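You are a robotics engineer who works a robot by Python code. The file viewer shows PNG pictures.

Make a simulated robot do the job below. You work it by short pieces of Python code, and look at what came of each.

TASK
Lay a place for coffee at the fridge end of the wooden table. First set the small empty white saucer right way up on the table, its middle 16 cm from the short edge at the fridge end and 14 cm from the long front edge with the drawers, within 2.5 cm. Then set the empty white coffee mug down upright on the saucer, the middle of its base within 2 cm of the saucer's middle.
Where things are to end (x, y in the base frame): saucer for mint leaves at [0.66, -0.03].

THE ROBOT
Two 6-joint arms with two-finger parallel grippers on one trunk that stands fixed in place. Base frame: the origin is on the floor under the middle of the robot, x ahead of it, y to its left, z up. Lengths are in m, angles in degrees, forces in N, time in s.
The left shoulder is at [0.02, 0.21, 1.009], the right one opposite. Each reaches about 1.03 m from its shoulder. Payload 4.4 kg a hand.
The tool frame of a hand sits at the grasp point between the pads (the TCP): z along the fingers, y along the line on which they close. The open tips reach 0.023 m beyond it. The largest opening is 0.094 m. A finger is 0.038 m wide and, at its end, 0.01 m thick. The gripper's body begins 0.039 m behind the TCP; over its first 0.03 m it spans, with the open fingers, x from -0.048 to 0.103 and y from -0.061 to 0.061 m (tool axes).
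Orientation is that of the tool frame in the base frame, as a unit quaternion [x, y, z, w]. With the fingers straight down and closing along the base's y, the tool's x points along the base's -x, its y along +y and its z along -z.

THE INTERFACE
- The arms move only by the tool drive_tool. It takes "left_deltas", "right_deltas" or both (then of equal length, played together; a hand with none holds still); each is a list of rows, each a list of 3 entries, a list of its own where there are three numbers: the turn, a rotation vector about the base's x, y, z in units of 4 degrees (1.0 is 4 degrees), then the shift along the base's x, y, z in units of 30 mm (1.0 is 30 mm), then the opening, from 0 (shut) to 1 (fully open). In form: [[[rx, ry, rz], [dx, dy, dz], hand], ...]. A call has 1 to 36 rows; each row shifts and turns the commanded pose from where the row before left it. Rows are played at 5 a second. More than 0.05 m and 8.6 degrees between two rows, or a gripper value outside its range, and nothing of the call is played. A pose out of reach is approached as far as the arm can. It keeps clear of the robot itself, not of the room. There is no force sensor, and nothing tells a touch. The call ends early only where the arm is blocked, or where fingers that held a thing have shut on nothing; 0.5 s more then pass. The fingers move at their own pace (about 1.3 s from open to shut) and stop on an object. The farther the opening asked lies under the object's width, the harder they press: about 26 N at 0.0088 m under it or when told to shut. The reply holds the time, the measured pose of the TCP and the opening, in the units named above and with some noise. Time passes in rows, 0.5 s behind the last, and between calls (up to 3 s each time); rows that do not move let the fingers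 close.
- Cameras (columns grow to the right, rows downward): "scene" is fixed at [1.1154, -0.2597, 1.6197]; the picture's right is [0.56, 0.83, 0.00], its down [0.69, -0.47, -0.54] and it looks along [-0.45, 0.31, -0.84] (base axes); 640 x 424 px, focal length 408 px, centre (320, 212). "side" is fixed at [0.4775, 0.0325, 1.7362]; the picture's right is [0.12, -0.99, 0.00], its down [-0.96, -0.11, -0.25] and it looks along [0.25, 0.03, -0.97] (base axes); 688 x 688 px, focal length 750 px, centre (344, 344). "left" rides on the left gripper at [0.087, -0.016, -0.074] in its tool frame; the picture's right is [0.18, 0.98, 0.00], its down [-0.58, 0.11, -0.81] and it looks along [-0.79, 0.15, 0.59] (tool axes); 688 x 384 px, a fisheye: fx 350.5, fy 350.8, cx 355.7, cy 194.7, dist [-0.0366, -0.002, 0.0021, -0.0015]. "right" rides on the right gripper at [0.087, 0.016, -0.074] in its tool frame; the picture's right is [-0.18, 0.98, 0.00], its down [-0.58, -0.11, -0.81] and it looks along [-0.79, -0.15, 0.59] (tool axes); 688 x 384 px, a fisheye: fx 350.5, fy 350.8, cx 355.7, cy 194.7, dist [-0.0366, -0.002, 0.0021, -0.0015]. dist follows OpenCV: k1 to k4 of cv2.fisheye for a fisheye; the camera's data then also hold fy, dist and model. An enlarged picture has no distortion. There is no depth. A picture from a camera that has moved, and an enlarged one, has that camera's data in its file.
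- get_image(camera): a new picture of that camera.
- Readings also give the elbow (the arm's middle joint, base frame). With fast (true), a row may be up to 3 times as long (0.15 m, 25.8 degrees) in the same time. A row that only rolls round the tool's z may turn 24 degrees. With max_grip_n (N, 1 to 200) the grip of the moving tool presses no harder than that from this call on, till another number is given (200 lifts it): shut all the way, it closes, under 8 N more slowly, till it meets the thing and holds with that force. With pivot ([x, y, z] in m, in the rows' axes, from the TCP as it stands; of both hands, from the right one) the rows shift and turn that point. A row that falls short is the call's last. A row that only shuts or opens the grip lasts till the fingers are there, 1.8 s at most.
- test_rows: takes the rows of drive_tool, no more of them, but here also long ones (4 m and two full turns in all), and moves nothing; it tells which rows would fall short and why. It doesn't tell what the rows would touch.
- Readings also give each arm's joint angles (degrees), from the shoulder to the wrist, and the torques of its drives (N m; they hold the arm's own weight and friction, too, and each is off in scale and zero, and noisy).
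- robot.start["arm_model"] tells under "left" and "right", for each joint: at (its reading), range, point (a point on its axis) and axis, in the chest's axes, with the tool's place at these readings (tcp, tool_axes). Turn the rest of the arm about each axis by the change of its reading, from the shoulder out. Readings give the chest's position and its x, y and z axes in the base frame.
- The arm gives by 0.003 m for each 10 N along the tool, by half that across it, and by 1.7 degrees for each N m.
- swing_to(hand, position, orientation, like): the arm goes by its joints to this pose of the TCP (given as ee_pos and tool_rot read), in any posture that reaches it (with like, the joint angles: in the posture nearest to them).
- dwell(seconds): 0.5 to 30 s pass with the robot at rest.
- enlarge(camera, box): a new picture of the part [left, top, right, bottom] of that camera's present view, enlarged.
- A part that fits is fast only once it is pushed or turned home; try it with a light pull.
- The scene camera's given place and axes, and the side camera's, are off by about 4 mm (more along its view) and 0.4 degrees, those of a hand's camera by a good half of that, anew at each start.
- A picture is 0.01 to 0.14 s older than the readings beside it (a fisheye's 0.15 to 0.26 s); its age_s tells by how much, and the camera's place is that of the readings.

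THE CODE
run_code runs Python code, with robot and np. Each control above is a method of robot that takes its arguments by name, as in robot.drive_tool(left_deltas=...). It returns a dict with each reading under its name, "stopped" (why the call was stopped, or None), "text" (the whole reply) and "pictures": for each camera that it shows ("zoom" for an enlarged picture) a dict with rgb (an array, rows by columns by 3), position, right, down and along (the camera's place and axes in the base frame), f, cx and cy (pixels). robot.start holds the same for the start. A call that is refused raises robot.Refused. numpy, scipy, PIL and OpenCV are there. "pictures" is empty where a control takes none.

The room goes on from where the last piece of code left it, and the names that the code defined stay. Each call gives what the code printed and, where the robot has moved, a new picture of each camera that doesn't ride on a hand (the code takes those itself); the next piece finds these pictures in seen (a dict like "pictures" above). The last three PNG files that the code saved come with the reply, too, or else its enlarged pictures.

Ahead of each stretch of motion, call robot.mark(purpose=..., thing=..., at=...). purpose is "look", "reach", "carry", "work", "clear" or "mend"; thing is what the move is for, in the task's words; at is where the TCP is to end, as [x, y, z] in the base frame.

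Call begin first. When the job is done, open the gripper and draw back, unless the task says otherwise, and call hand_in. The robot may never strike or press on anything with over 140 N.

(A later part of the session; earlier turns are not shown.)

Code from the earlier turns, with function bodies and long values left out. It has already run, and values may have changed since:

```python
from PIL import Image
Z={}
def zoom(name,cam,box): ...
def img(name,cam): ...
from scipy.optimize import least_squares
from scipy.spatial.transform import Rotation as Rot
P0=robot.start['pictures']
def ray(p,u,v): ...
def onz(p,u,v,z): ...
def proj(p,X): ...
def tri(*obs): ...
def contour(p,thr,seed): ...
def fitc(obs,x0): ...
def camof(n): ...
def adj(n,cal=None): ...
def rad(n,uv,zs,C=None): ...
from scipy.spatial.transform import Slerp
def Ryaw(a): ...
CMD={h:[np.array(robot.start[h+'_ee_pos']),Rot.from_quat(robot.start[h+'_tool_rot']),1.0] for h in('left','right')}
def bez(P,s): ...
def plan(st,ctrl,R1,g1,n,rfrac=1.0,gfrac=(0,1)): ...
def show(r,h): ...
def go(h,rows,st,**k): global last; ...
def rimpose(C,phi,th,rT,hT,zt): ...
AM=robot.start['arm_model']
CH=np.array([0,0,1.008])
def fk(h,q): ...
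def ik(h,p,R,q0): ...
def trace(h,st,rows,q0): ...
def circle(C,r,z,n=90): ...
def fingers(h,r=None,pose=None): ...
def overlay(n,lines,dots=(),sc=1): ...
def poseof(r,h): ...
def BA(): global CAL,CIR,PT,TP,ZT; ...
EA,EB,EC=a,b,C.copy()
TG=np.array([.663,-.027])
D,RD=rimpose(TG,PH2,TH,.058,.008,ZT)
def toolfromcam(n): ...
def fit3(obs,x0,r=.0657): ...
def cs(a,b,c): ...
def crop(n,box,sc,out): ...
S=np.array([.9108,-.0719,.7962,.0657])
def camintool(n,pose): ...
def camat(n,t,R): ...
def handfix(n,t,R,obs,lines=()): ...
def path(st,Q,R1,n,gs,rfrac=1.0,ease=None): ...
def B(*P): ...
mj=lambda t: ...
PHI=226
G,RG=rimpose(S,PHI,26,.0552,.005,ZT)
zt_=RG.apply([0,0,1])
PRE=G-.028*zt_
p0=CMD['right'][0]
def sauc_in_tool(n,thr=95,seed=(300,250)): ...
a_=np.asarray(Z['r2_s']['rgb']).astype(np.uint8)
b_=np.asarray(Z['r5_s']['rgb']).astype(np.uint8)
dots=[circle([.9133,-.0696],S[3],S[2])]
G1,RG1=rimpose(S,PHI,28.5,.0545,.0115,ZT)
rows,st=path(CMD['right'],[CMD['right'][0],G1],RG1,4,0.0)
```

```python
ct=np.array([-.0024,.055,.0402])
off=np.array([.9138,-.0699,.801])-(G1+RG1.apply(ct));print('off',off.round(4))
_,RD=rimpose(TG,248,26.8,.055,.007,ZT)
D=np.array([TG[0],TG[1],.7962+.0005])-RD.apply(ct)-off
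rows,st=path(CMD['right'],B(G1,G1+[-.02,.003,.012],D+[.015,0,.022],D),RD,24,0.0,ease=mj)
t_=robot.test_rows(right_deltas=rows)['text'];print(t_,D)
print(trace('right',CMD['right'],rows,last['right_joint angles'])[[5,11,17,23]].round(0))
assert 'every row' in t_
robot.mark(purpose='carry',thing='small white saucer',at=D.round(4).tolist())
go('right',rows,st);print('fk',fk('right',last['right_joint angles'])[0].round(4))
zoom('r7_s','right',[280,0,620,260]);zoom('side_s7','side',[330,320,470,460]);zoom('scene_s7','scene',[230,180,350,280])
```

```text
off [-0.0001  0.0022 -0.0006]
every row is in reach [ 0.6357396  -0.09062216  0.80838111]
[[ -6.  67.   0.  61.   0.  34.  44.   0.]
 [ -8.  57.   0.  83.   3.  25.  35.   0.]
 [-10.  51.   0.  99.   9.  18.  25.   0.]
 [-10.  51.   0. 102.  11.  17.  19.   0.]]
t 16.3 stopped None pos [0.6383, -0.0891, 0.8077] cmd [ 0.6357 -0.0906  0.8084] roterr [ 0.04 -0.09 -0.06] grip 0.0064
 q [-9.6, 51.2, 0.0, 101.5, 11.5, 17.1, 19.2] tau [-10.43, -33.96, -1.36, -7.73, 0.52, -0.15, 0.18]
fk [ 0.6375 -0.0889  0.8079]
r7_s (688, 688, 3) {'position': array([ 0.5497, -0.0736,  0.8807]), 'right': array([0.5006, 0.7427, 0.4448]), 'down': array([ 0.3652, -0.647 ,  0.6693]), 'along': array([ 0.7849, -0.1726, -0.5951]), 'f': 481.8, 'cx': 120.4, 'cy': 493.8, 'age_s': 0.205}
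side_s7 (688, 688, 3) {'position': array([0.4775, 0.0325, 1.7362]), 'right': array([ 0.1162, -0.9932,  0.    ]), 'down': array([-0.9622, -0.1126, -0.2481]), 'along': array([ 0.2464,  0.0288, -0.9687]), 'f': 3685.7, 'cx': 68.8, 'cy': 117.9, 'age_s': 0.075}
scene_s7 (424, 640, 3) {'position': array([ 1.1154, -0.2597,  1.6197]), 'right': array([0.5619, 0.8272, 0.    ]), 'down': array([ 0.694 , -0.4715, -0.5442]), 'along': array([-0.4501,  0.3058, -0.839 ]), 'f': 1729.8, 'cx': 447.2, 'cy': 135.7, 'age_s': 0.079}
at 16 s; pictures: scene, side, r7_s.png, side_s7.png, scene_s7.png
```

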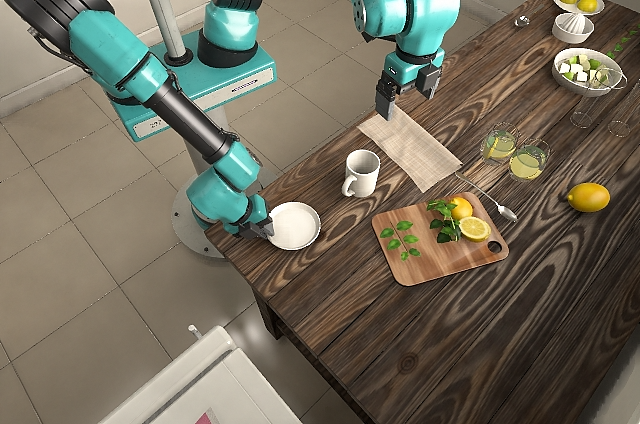

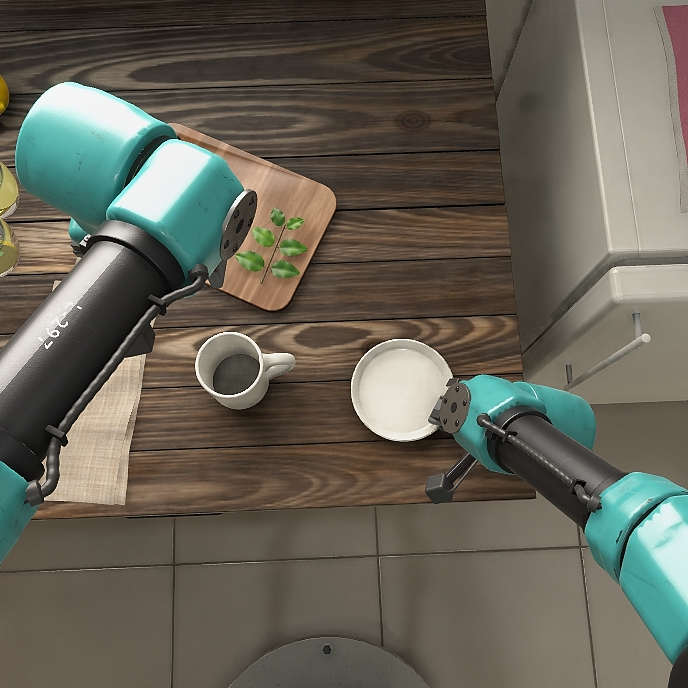

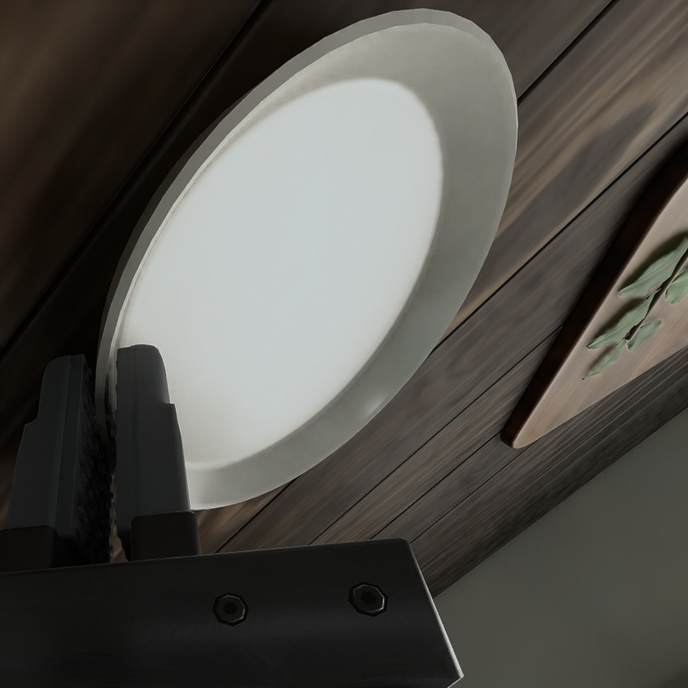

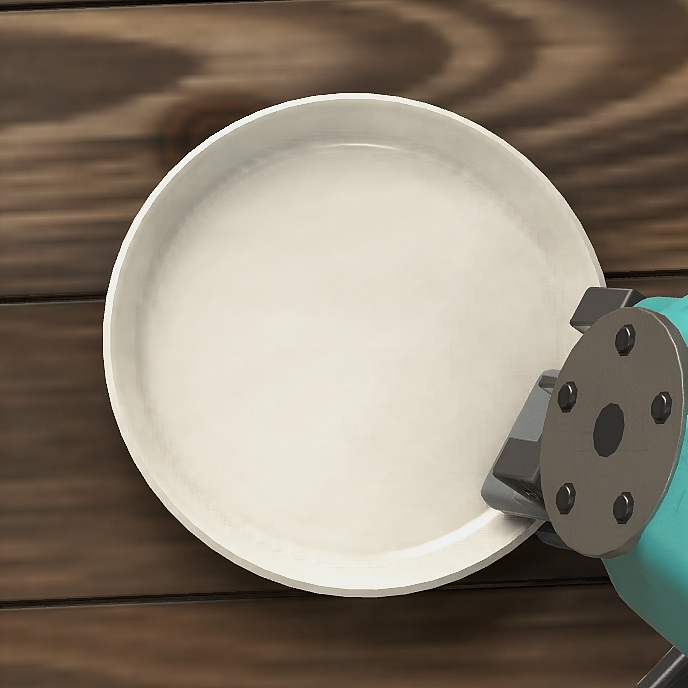

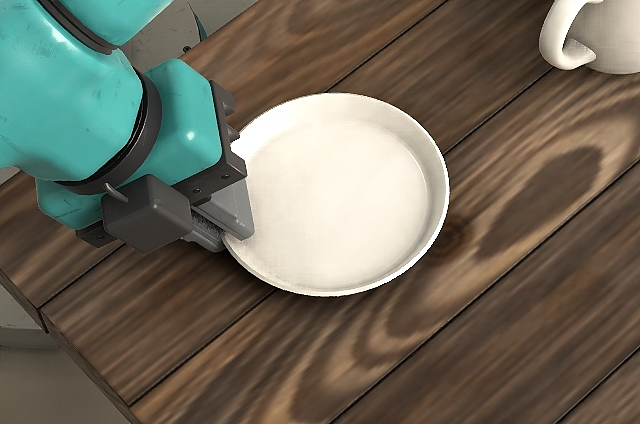

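```python
def cs2(a,b,sa=(300,300),sb=(350,200)): return [(a,contour(Z[a],125,sa)[::15]),(b,contour(Z[b],150,sb)[::10])]
c,tl,e=fit3(cs2('side_s7','scene_s7'),[*TG,.796]);print(c,tl,e,'from short edge',(c-EC)@EA,'from front',(c-EC)@EB)
M=CIR['mug'];print(M)
hd=tri((adj('side_mug'),591,300),(adj('scene_mug'),198,280))[0];print('handle dir',np.degrees(np.arctan2(hd[1]-M[1],hd[0]-M[0])))
for yaw in(-75,-55,90,105):
    RM=Ryaw(yaw);GM=np.array([M[0],M[1],M[2]-.02]);PM=GM+[0,0,.065]
    r1,s1=path(CMD['left'],B(CMD['left'][0],PM+[0,0,.08],PM),RM,14,1.0)
    DM=np.array([c[0],c[1],GM[2]+.006])
    r2,s2=path(s1,[PM,GM],RM,4,1.0);r3,s3=path(s2,B(GM,GM+[0,0,.08],DM+[0,0,.08],DM),RM,12,1.0)
    print(yaw);print(trace('left',CMD['left'],r1+r2+r3,last['left_joint angles'])[[13,17,23,29]].round(0))
```

```text
[ 0.6647 -0.0268  0.7975] [-0.5 -0.3] 0.00012 from short edge 0.15863894412061966 from front 0.1408461054339349
[0.6553596  0.18158054 0.87522531 0.03984001]
handle dir -76.09157670601502
-75
[[-11.  42.   0.  99. -28.  46. -43.   0.]
 [ -9.  47.   0. 101. -32.  39. -40.   0.]
 [-19.  47.   0.  95. -26.  47. -37.   0.]
 [-25.  58.   0.  89. -26.  46. -30.   0.]]
-55
[[-11.  42.   0.  99. -28.  46. -23.   0.]
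 [ -9.  47.   0. 101. -32.  39. -20.   0.]
 [-19.  47.   0.  95. -26.  47. -17.   0.]
 [-25.  58.   0.  89. -26.  46. -10.   0.]]
90
[[-11.  42.   0.  99. -28.  46. 122.   0.]
 [ -9.  47.   0. 101. -32.  39. 125.   0.]
 [-19.  47.   0.  95. -26.  47. 128.   0.]
 [-25.  58.   0.  89. -26.  46. 135.   0.]]
105
[[-11.  42.   0.  99. -28.  46. 137.   0.]
 [ -9.  47.   0. 101. -32.  39. 140.   0.]
 [-19.  47.   0.  95. -26.  47. 143.   0.]
 [-25.  58.   0.  89. -26.  46. 150.   0.]]
at 16 s; pictures: none, as the robot has not moved
```

```python
zt_=RD.apply([0,0,1]);yt_=RD.apply([0,1,0])
p1=D+[0,0,-.001];p2=p1+.002*yt_
rows=[[[0,0,0],((p1-D)/.03).tolist(),0.0],[[0,0,0],((p2-p1)/.03).tolist(),.17],[[0,0,0],[0,0,0],.17],[[0,0,0],[0,0,0],.17]]
END=np.array([.60,-.25,.99])
r2,st=path([p2,RD,.17],[p2]+B(p2-.02*zt_,p2-.11*zt_,END),RD,10,[.17,.17,.17,.3,.45,.6,.75,.9,1,1],ease=mj)
rows+=r2
t_=robot.test_rows(right_deltas=rows)['text'];print(t_)
print(trace('right',CMD['right'],rows,last['right_joint angles'])[[7,9,11,13]].round(0))
assert 'every row' in t_
robot.mark(purpose='clear',thing='small white saucer',at=END.tolist())
go('right',rows,st)
zoom('side_s8','side',[330,320,470,460]);zoom('scene_s8','scene',[230,180,350,280])
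SC,tl,e=fit3(cs2('side_s8','scene_s8'),[*TG,.796]);print(SC,tl,e,'from short edge',(SC-EC)@EA,'from front',(SC-EC)@EB)
```

```text
every row is in reach
[[ -9.  42.   0. 105.   9.  22.  21.   0.]
 [ -5.  34.   0. 106.   8.  30.  19.   0.]
 [ -2.  29.   0. 105.   8.  37.  16.   0.]
 [ -1.  28.   0. 105.   8.  38.  16.   0.]]
t 19.4 stopped None pos [0.5989, -0.2488, 0.9905] cmd [ 0.6  -0.25  0.99] roterr [ 0.16 -0.2  -0.21] grip 0.094
 q [-1.2, 27.5, 0.0, 104.7, 8.0, 38.0, 15.8] tau [-8.57, -27.76, -1.5, -9.74, 0.24, 0.08, 0.26]
side_s8 (688, 688, 3) {'position': array([0.4775, 0.0325, 1.7362]), 'right': array([ 0.1162, -0.9932,  0.    ]), 'down': array([-0.9622, -0.1126, -0.2481]), 'along': array([ 0.2464,  0.0288, -0.9687]), 'f': 3685.7, 'cx': 68.8, 'cy': 117.9, 'age_s': 0.096}
scene_s8 (424, 640, 3) {'position': array([ 1.1154, -0.2597,  1.6197]), 'right': array([0.5619, 0.8272, 0.    ]), 'down': array([ 0.694 , -0.4715, -0.5442]), 'along': array([-0.4501,  0.3058, -0.839 ]), 'f': 1729.8, 'cx': 447.2, 'cy': 135.7, 'age_s': 0.101}
[ 0.6646 -0.0266  0.7959] [-0.5 -0.2] 0.0001 from short edge 0.1588519765875161 from front 0.14077847870631574
at 19 s; pictures: scene, side, side_s8.png, scene_s8.png
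```

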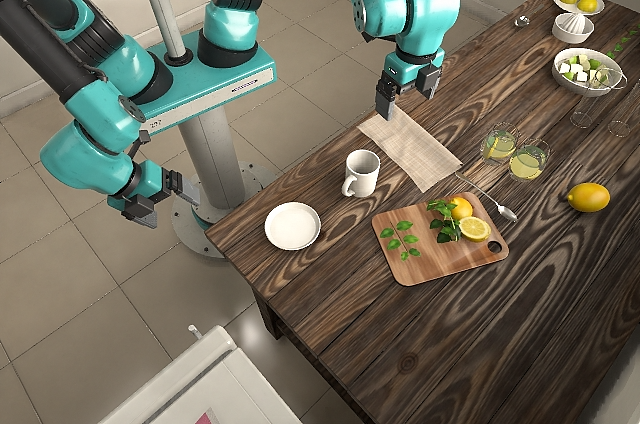

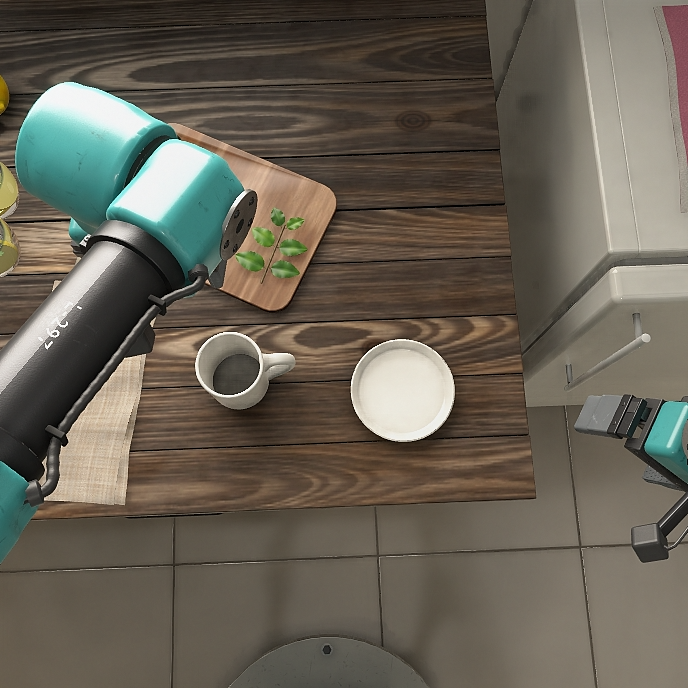

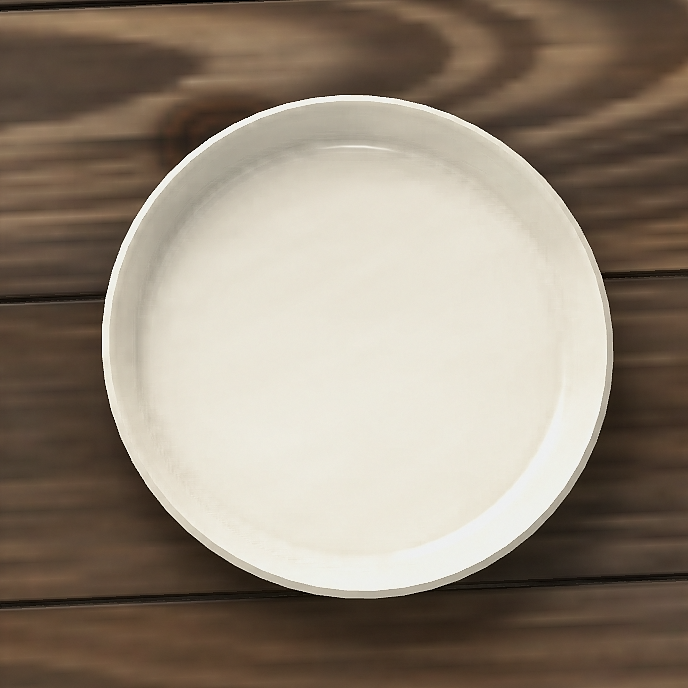

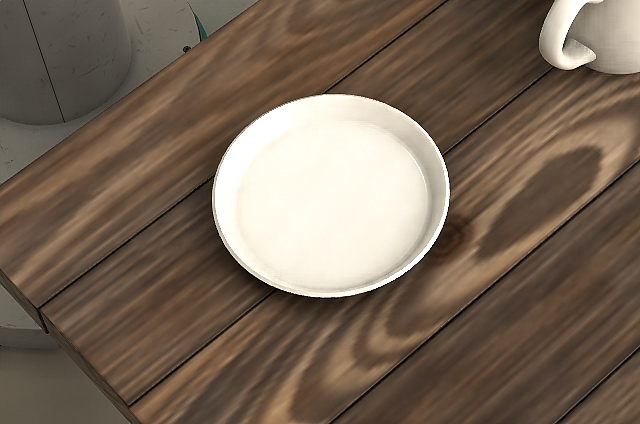

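```python
CMD['left']=[np.array(AM['left']['tcp'])+CH,Rot.from_matrix(np.array(AM['left']['tool_axes']).T),1.0]
RM=Ryaw(-72);GM=np.array([M[0],M[1],M[2]-.022]);PM=GM+[0,0,.065]
rows,st=path(CMD['left'],B(CMD['left'][0],PM+[0,0,.07],PM),RM,13,1.0)
t_=robot.test_rows(left_deltas=rows)['text'];print(t_);assert 'every row' in t_
robot.mark(purpose='reach',thing='white coffee mug',at=GM.round(4).tolist())
go('left',rows,st)
img('left9','left');zoom('scene_m9','scene',[310,100,420,210]);zoom('r_m9','right',[520,0,688,160])
dots=[circle(M,M[3],M[2]),circle(M,.037,ZT+.003)]
overlay('r_m9',fingers('left'),dots);overlay('left9',fingers('left'),dots,1.5);overlay('scene_m9',fingers('left'),dots,1.5)
```

```text
every row is in reach
t 22.4 stopped None pos [0.6549, 0.1845, 0.9204] cmd [0.6554 0.1816 0.9182] roterr [-0.03  0.16  0.14] grip 0.0939
 q [-10.6, 42.4, 0.0, 99.0, -27.9, 46.1, -40.5] tau [-6.44, -26.69, -3.53, -11.31, -1.29, 0.13, 0.08]
scene_m9 (424, 640, 3) {'position': array([ 1.1154, -0.2597,  1.6197]), 'right': array([0.5619, 0.8272, 0.    ]), 'down': array([ 0.694 , -0.4715, -0.5442]), 'along': array([-0.4501,  0.3058, -0.839 ]), 'f': 1572.6, 'cx': 146.5, 'cy': 431.7, 'age_s': 0.105}
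r_m9 (688, 688, 3) {'position': array([ 0.5127, -0.2335,  1.0624]), 'right': array([0.5044, 0.7398, 0.4453]), 'down': array([ 0.3615, -0.6493,  0.6691]), 'along': array([ 0.7841, -0.1765, -0.595 ]), 'f': 337.8, 'cx': -36.7, 'cy': 724.4, 'age_s': 0.199}
at 22 s; pictures: scene, side, r_m9_o.png, left9_o.png, scene_m9_o.png
```

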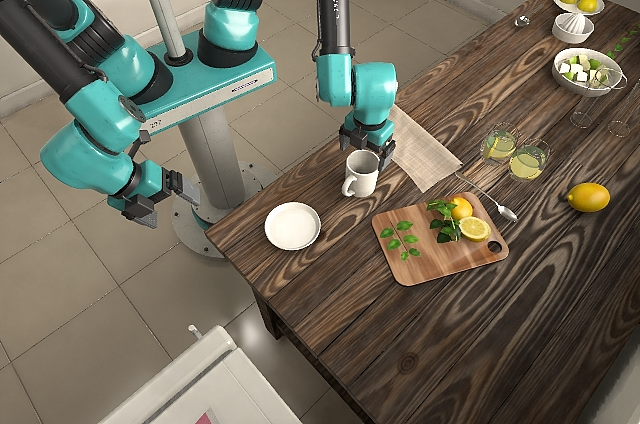

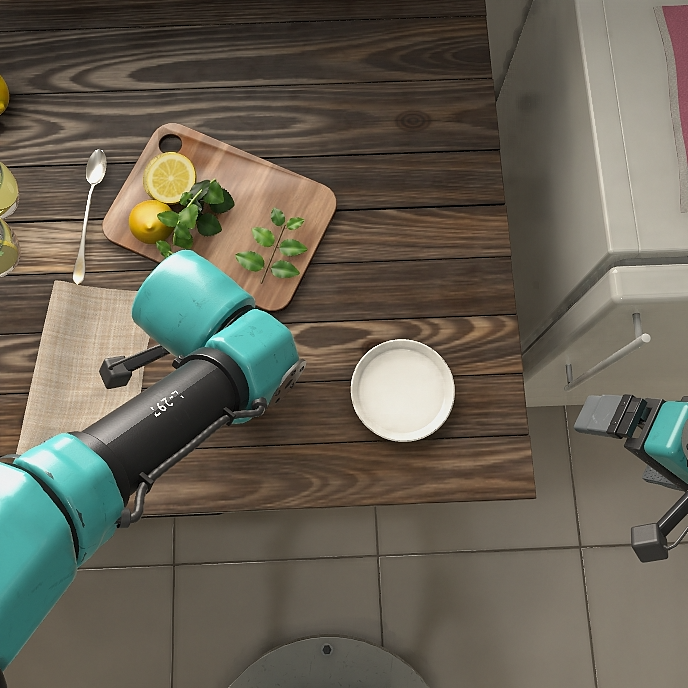

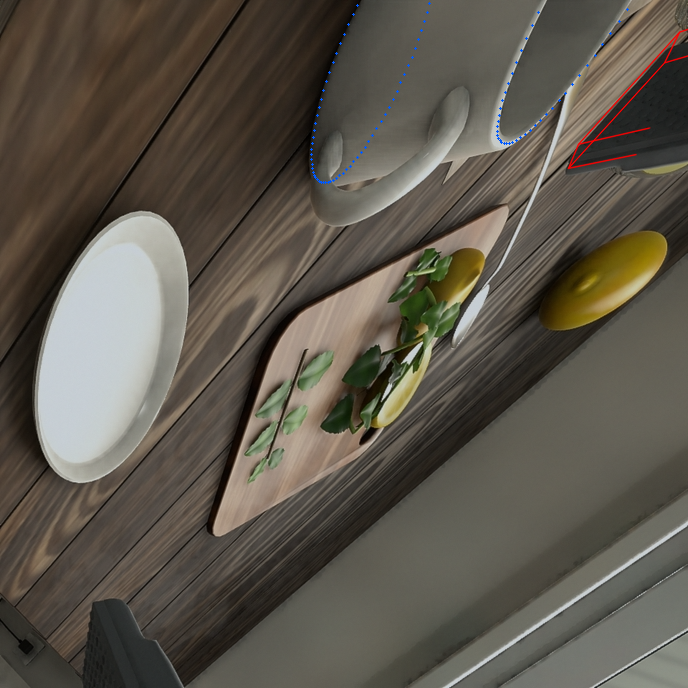

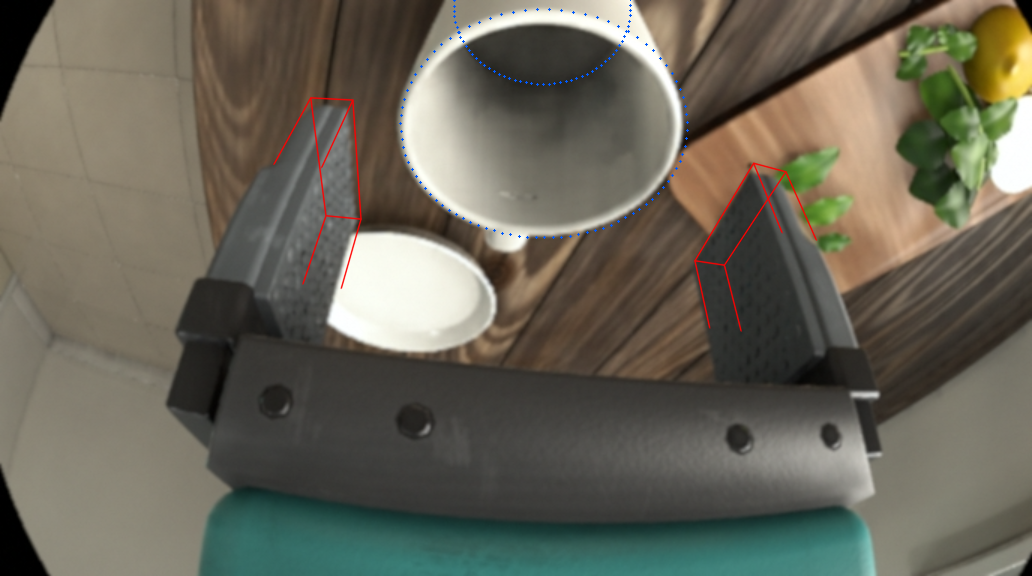

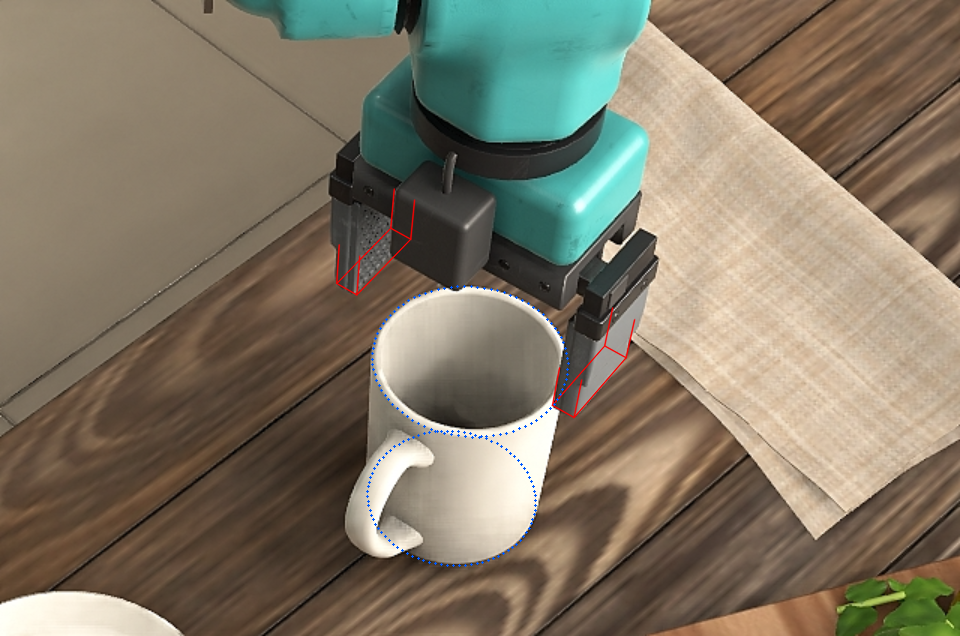

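```python
GMc=GM+[0,-.002,-.002]
rows,st=path(CMD['left'],[CMD['left'][0],GMc],RM,6,1.0)
rows.append([[0,0,0],[0,0,0],0.0]);st[2]=0.0
robot.mark(purpose='reach',thing='white coffee mug',at=GM.round(4).tolist())
go('left',rows,st);GRAB=poseof(last,'left');GRABfk=fk('left',last['left_joint angles'])[0];print(GRABfk)
img('left10','left');zoom('scene_m10','scene',[310,100,420,210])
overlay('left10',fingers('left'),dots,1.5);overlay('scene_m10',fingers('left'),dots,1.5)
rad('side_s8',[(350,147),(143,350),(563,400),(360,553),(230,195),(500,215)],ZT+np.array([.002,.004,.006,.008]),SC)
```

```text
t 25.0 stopped None pos [0.6545, 0.1788, 0.8515] cmd [0.6554 0.1796 0.8512] roterr [-0.03  0.16  0.14] grip 0.0781
 q [-8.5, 47.8, 0.0, 100.9, -32.4, 39.2, -36.5] tau [-6.3, -27.0, -3.7, -10.36, -1.2, -0.01, -0.02]
[0.65510731 0.17980587 0.85060221]
scene_m10 (424, 640, 3) {'position': array([ 1.1154, -0.2597,  1.6197]), 'right': array([0.5619, 0.8272, 0.    ]), 'down': array([ 0.694 , -0.4715, -0.5442]), 'along': array([-0.4501,  0.3058, -0.839 ]), 'f': 1572.6, 'cx': 146.5, 'cy': 431.7, 'age_s': 0.109}
side_s8 0.002 [0.0555 0.0548 0.056  0.0524 0.0529 0.0542]
side_s8 0.004 [0.055  0.0549 0.0558 0.0527 0.0526 0.0537]
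side_s8 0.006 [0.0545 0.0549 0.0556 0.053  0.0522 0.0532]
side_s8 0.008 [0.054  0.055  0.0555 0.0532 0.0519 0.0527]
at 25 s; pictures: scene, side, scene_m10.png, left10_o.png, scene_m10_o.png
```

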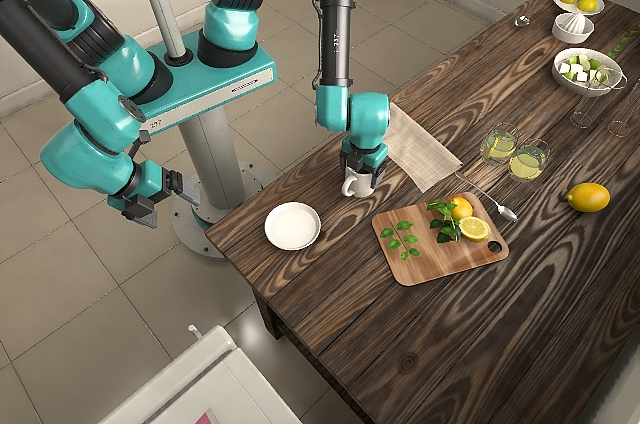

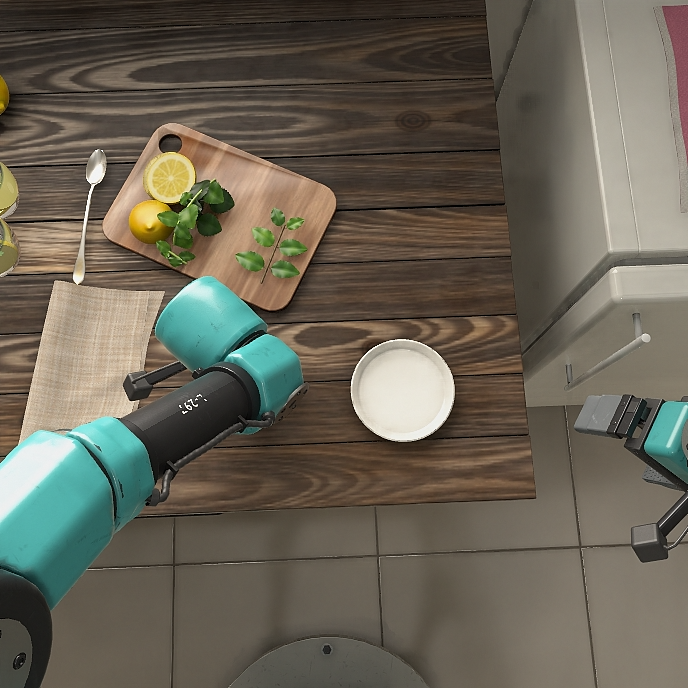

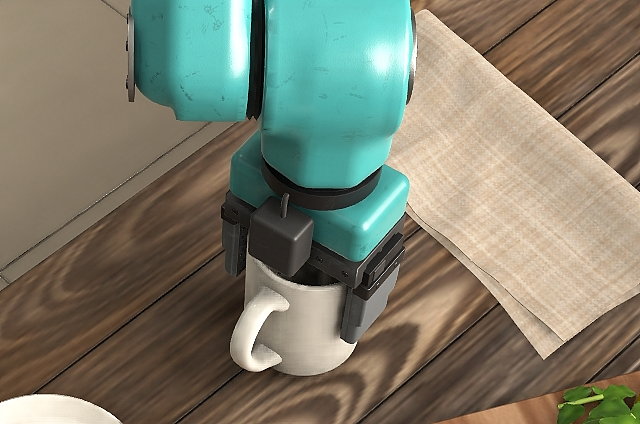

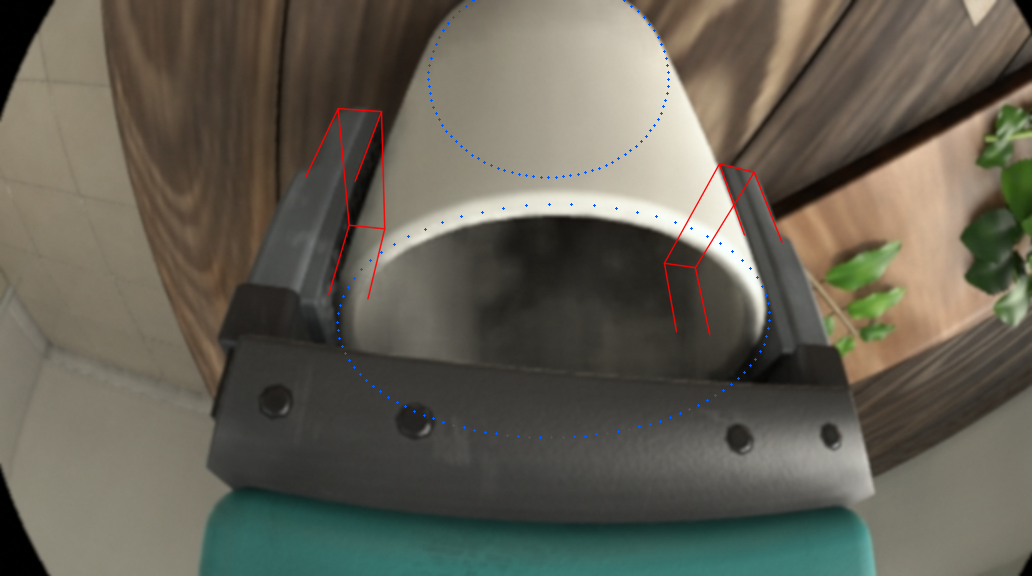

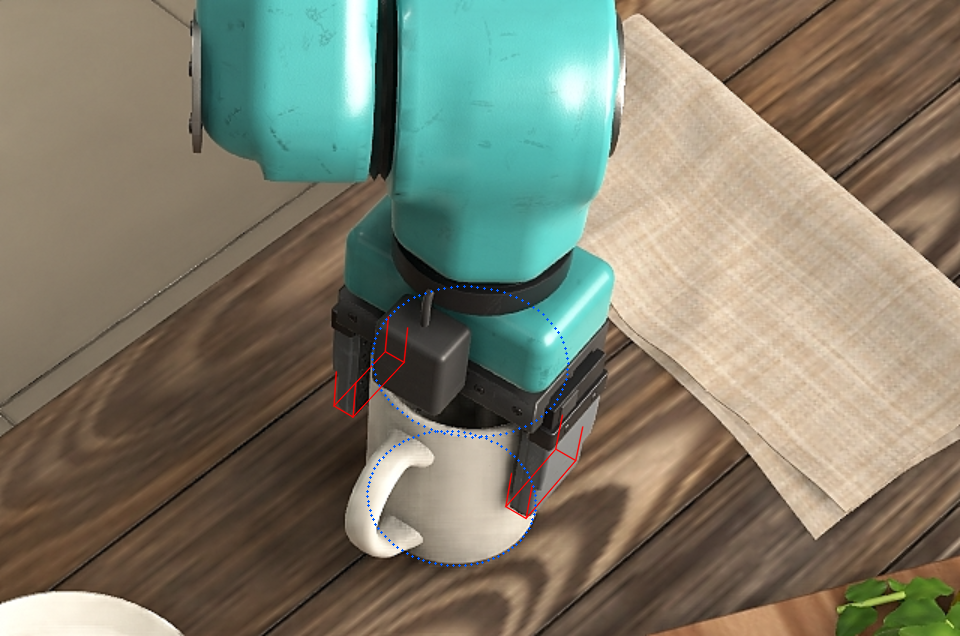

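```python
DM=GMc+np.array([SC[0]-M[0],SC[1]-M[1],.005])
rows,st=path(CMD['left'],B(GMc,GMc+[0,0,.08],DM+[0,0,.085],DM),RM,18,0.0,ease=mj)
t_=robot.test_rows(left_deltas=rows)['text'];print(t_);assert 'every row' in t_
robot.mark(purpose='carry',thing='white coffee mug',at=DM.round(4).tolist())
go('left',rows,st);print(fk('left',last['left_joint angles'])[0])
img('left11','left');zoom('scene_m11','scene',[240,160,350,270]);zoom('r_m11','right',[440,0,640,130])
dots=[circle(SC,M[3],M[2]+.005),circle(SC,.037,ZT+.008),circle(SC,S[3],SC[2])]
overlay('left11',[],dots);overlay('scene_m11',[],dots,1.5);overlay('r_m11',[],dots)
```

```text
every row is in reach
t 28.8 stopped None pos [0.6645, -0.0275, 0.8569] cmd [ 0.6646 -0.0286  0.8562] roterr [-0.03  0.16  0.14] grip 0.0781
 q [-25.1, 58.1, 0.0, 88.6, -25.9, 45.2, -26.4] tau [-7.53, -32.95, -3.21, -12.0, -1.59, -0.07, 0.08]
[ 0.66434965 -0.0279958   0.8561501 ]
scene_m11 (424, 640, 3) {'position': array([ 1.1154, -0.2597,  1.6197]), 'right': array([0.5619, 0.8272, 0.    ]), 'down': array([ 0.694 , -0.4715, -0.5442]), 'along': array([-0.4501,  0.3058, -0.839 ]), 'f': 1572.6, 'cx': 416.4, 'cy': 200.4, 'age_s': 0.115}
r_m11 (688, 688, 3) {'position': array([ 0.5128, -0.2335,  1.0624]), 'right': array([0.5045, 0.7397, 0.4453]), 'down': array([ 0.3615, -0.6493,  0.6691]), 'along': array([ 0.7841, -0.1765, -0.595 ]), 'f': 622.2, 'cx': -154.9, 'cy': 691.6, 'age_s': 0.209}
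at 29 s; pictures: scene, side, left11_o.png, scene_m11_o.png, r_m11_o.png
```

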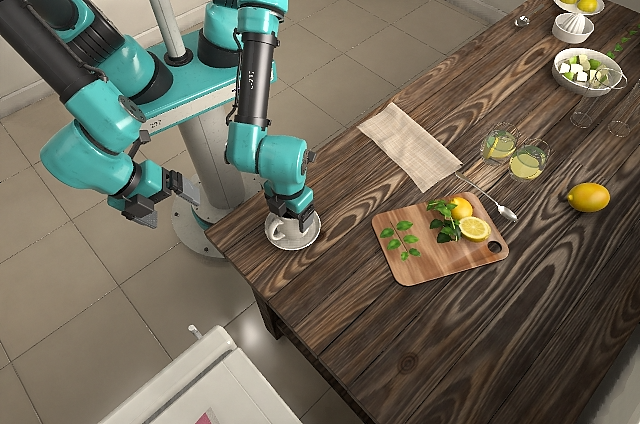

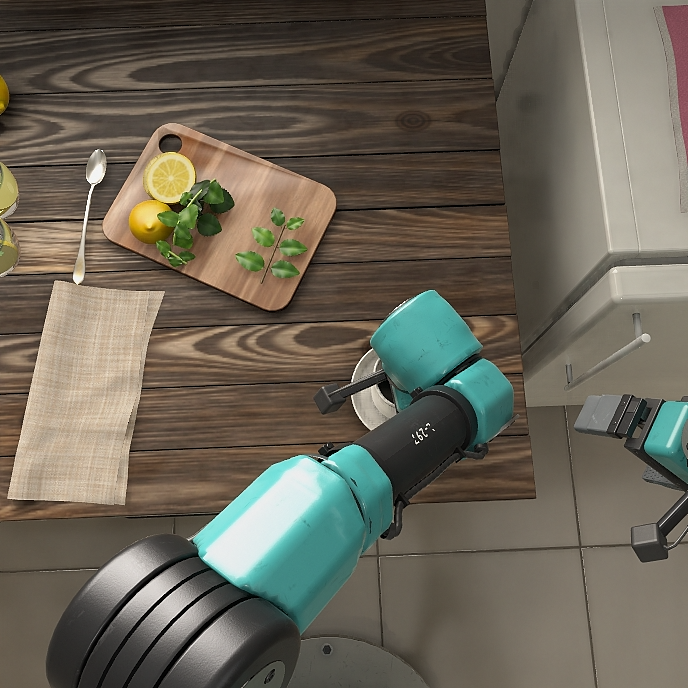

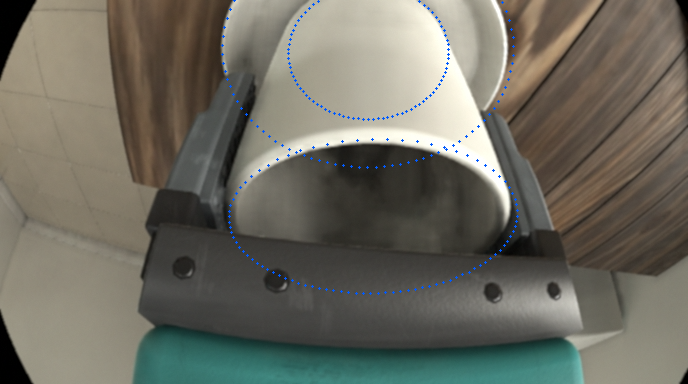

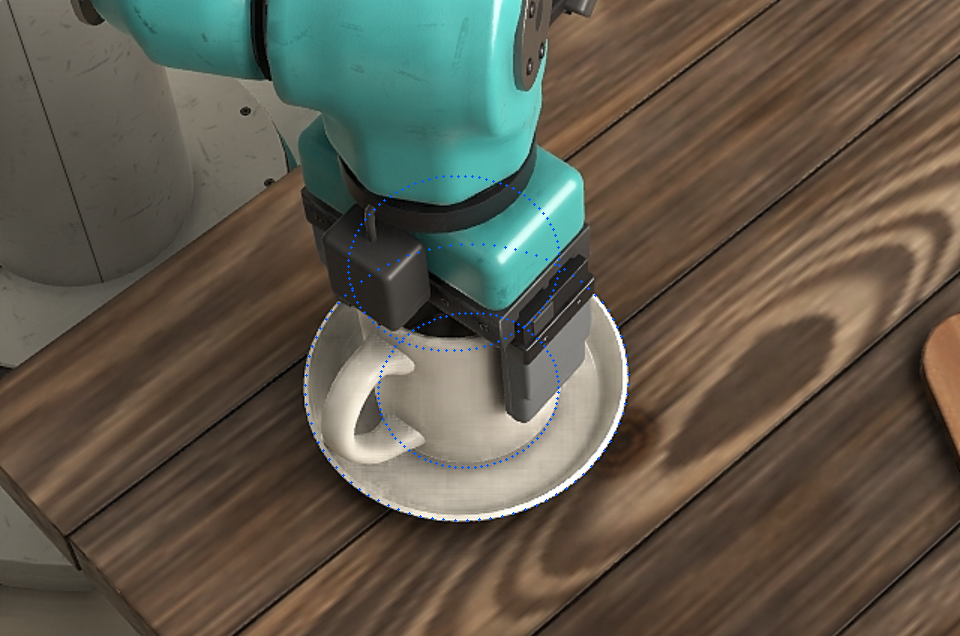

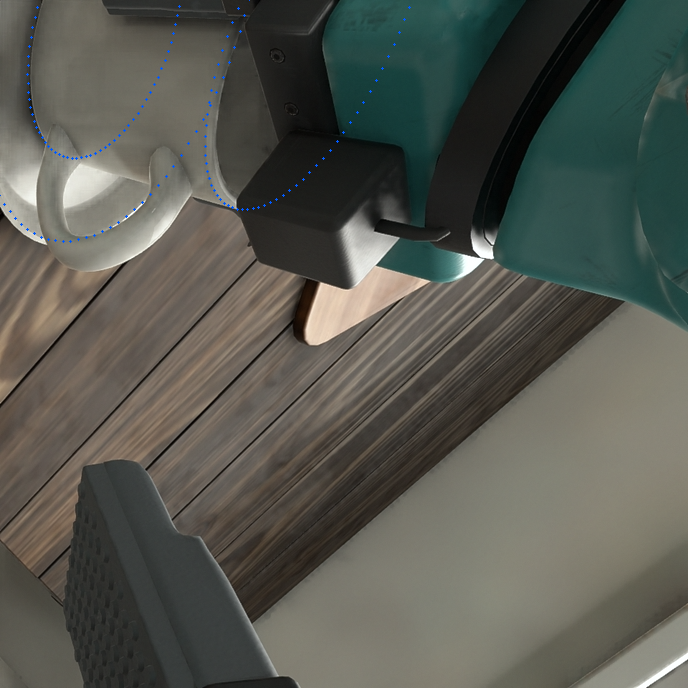

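```python
p1=DM+[0,0,-.001]
rows=[[[0,0,0],[0,0,-.001/.03],0.0],[[0,0,0],[0,0,0],1.0]]
END=np.array([.63,.15,1.03])
robot.mark(purpose='clear',thing='white coffee mug',at=END.tolist())
go('left',rows,[p1,RM,1.0])
assert last['left_grip_width']>.09
rows,st=path(CMD['left'],[p1]+B(p1+[0,0,.065],p1+[0,0,.16],END),RM,12,1.0,ease=mj)
t_=robot.test_rows(left_deltas=rows)['text'];print(t_);assert 'every row' in t_
go('left',rows,st)
zoom('side_end','side',[330,320,470,460]);zoom('scene_end','scene',[230,170,350,270])
Z['scene_last']=robot.get_image(camera='scene')['pictures']['scene']
a_=np.asarray(P0['scene']['rgb']).astype(float);b_=np.asarray(Z['scene_last']['rgb']).astype(float)
Image.fromarray(np.clip(abs(a_-b_)*3,0,255).astype(np.uint8)).save('diff.png')
```

```text
t 29.5 stopped None pos [0.6655, -0.0271, 0.8551] cmd [ 0.6646 -0.0286  0.8552] roterr [-0.03  0.16  0.14] grip 0.0938
 q [-25.1, 58.3, 0.0, 88.4, -25.9, 45.3, -26.5] tau [-6.78, -30.24, -2.92, -11.31, -1.36, -0.23, 0.09]
every row is in reach
t 32.3 stopped None pos [0.629, 0.1492, 1.0313] cmd [0.63 0.15 1.03] roterr [-0.03  0.16  0.14] grip 0.0938
 q [-17.5, 34.3, 0.0, 97.5, -23.0, 56.8, -40.2] tau [-5.2, -23.55, -4.04, -12.19, -1.5, -0.22, 0.03]
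side_end (688, 688, 3) {'position': array([0.4775, 0.0325, 1.7362]), 'right': array([ 0.1162, -0.9932,  0.    ]), 'down': array([-0.9622, -0.1126, -0.2481]), 'along': array([ 0.2464,  0.0288, -0.9687]), 'f': 3685.7, 'cx': 68.8, 'cy': 117.9, 'age_s': 0.083}
scene_end (424, 640, 3) {'position': array([ 1.1154, -0.2597,  1.6197]), 'right': array([0.5619, 0.8272, 0.    ]), 'down': array([ 0.694 , -0.4715, -0.5442]), 'along': array([-0.4501,  0.3058, -0.839 ]), 'f': 1729.8, 'cx': 447.2, 'cy': 178.1, 'age_s': 0.088}
at 32 s; pictures: scene, side, side_end.png, scene_end.png, diff.png
```

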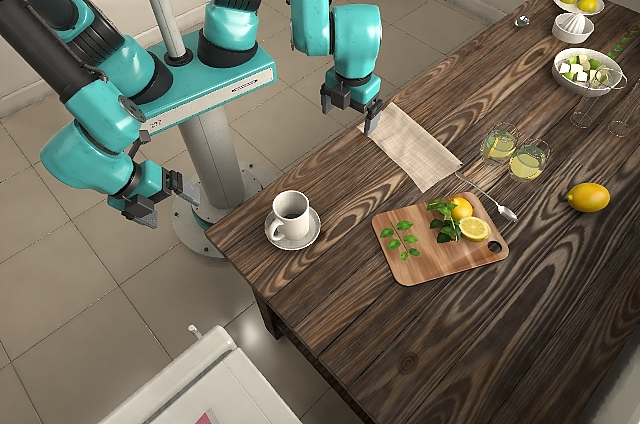

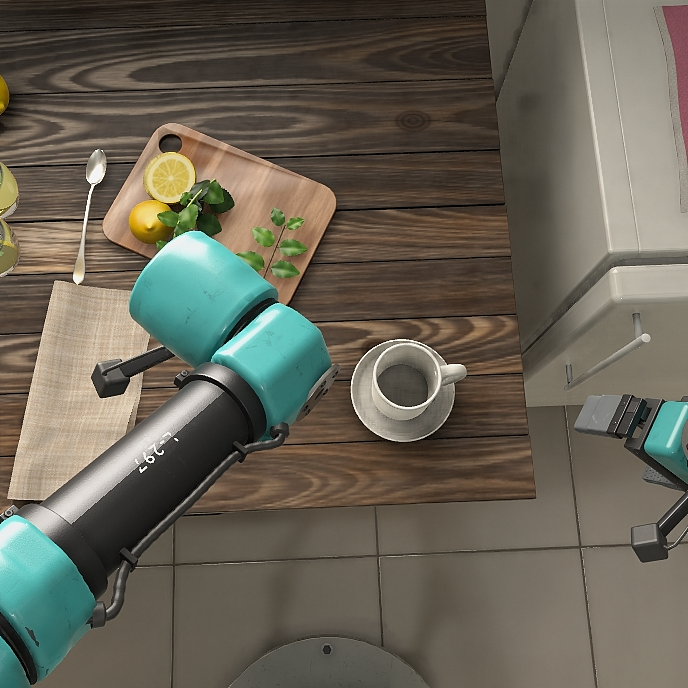

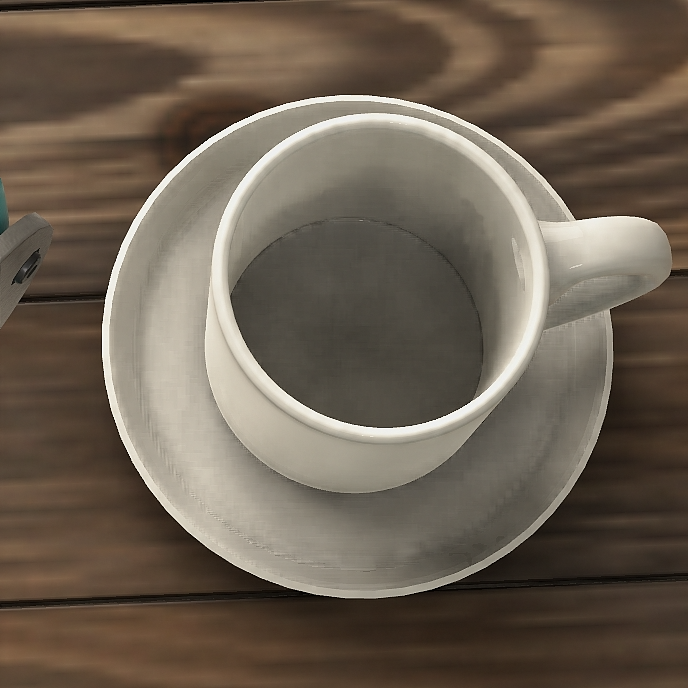

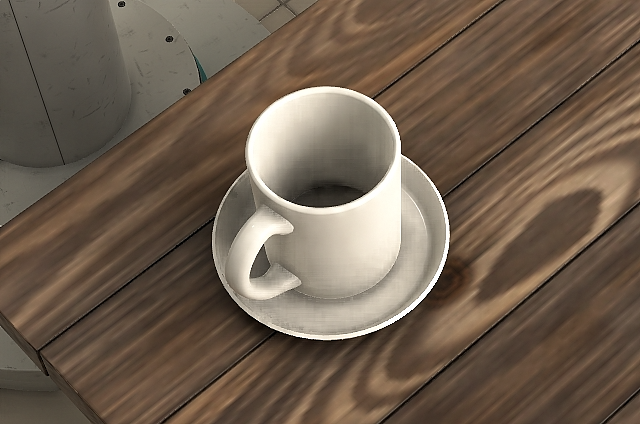

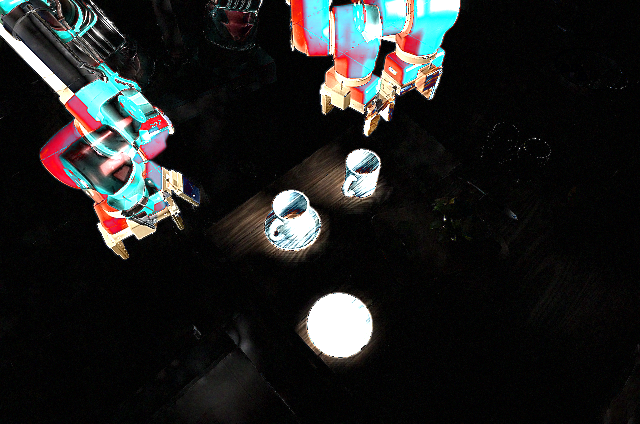

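```python
sc,tl,_=fit3([('side_end',[(102,345),(355,95),(613,360),(360,598),(175,168),(178,527),(540,523)]),('scene_end',[(212,235),(450,232),(330,340),(420,170),(245,311),(412,310)])],SC)
mc,tm,_=fit3([('side_end',[(211,275),(378,113),(549,285),(382,442),(260,160),(262,395),(500,396)]),('scene_end',[(246,152),(323,86),(402,148),(324,214)])],[SC[0],SC[1],.88],r=.0398)
print('saucer',sc,tl,(sc-EC)@EA,(sc-EC)@EB);print('mug',mc,tm,'offset',np.linalg.norm(mc[:2]-sc[:2]))
```

```text
saucer [ 0.6648 -0.0267  0.7945] [-0.8  0.3] 0.1587223204618927 0.14096046122562897
mug [ 0.6643 -0.0253  0.8793] [1.2 1.9] offset 0.001486606874731834
at 32 s; pictures: none, as the robot has not moved
```

Request:
hand_in()

```text
Handed in.
```

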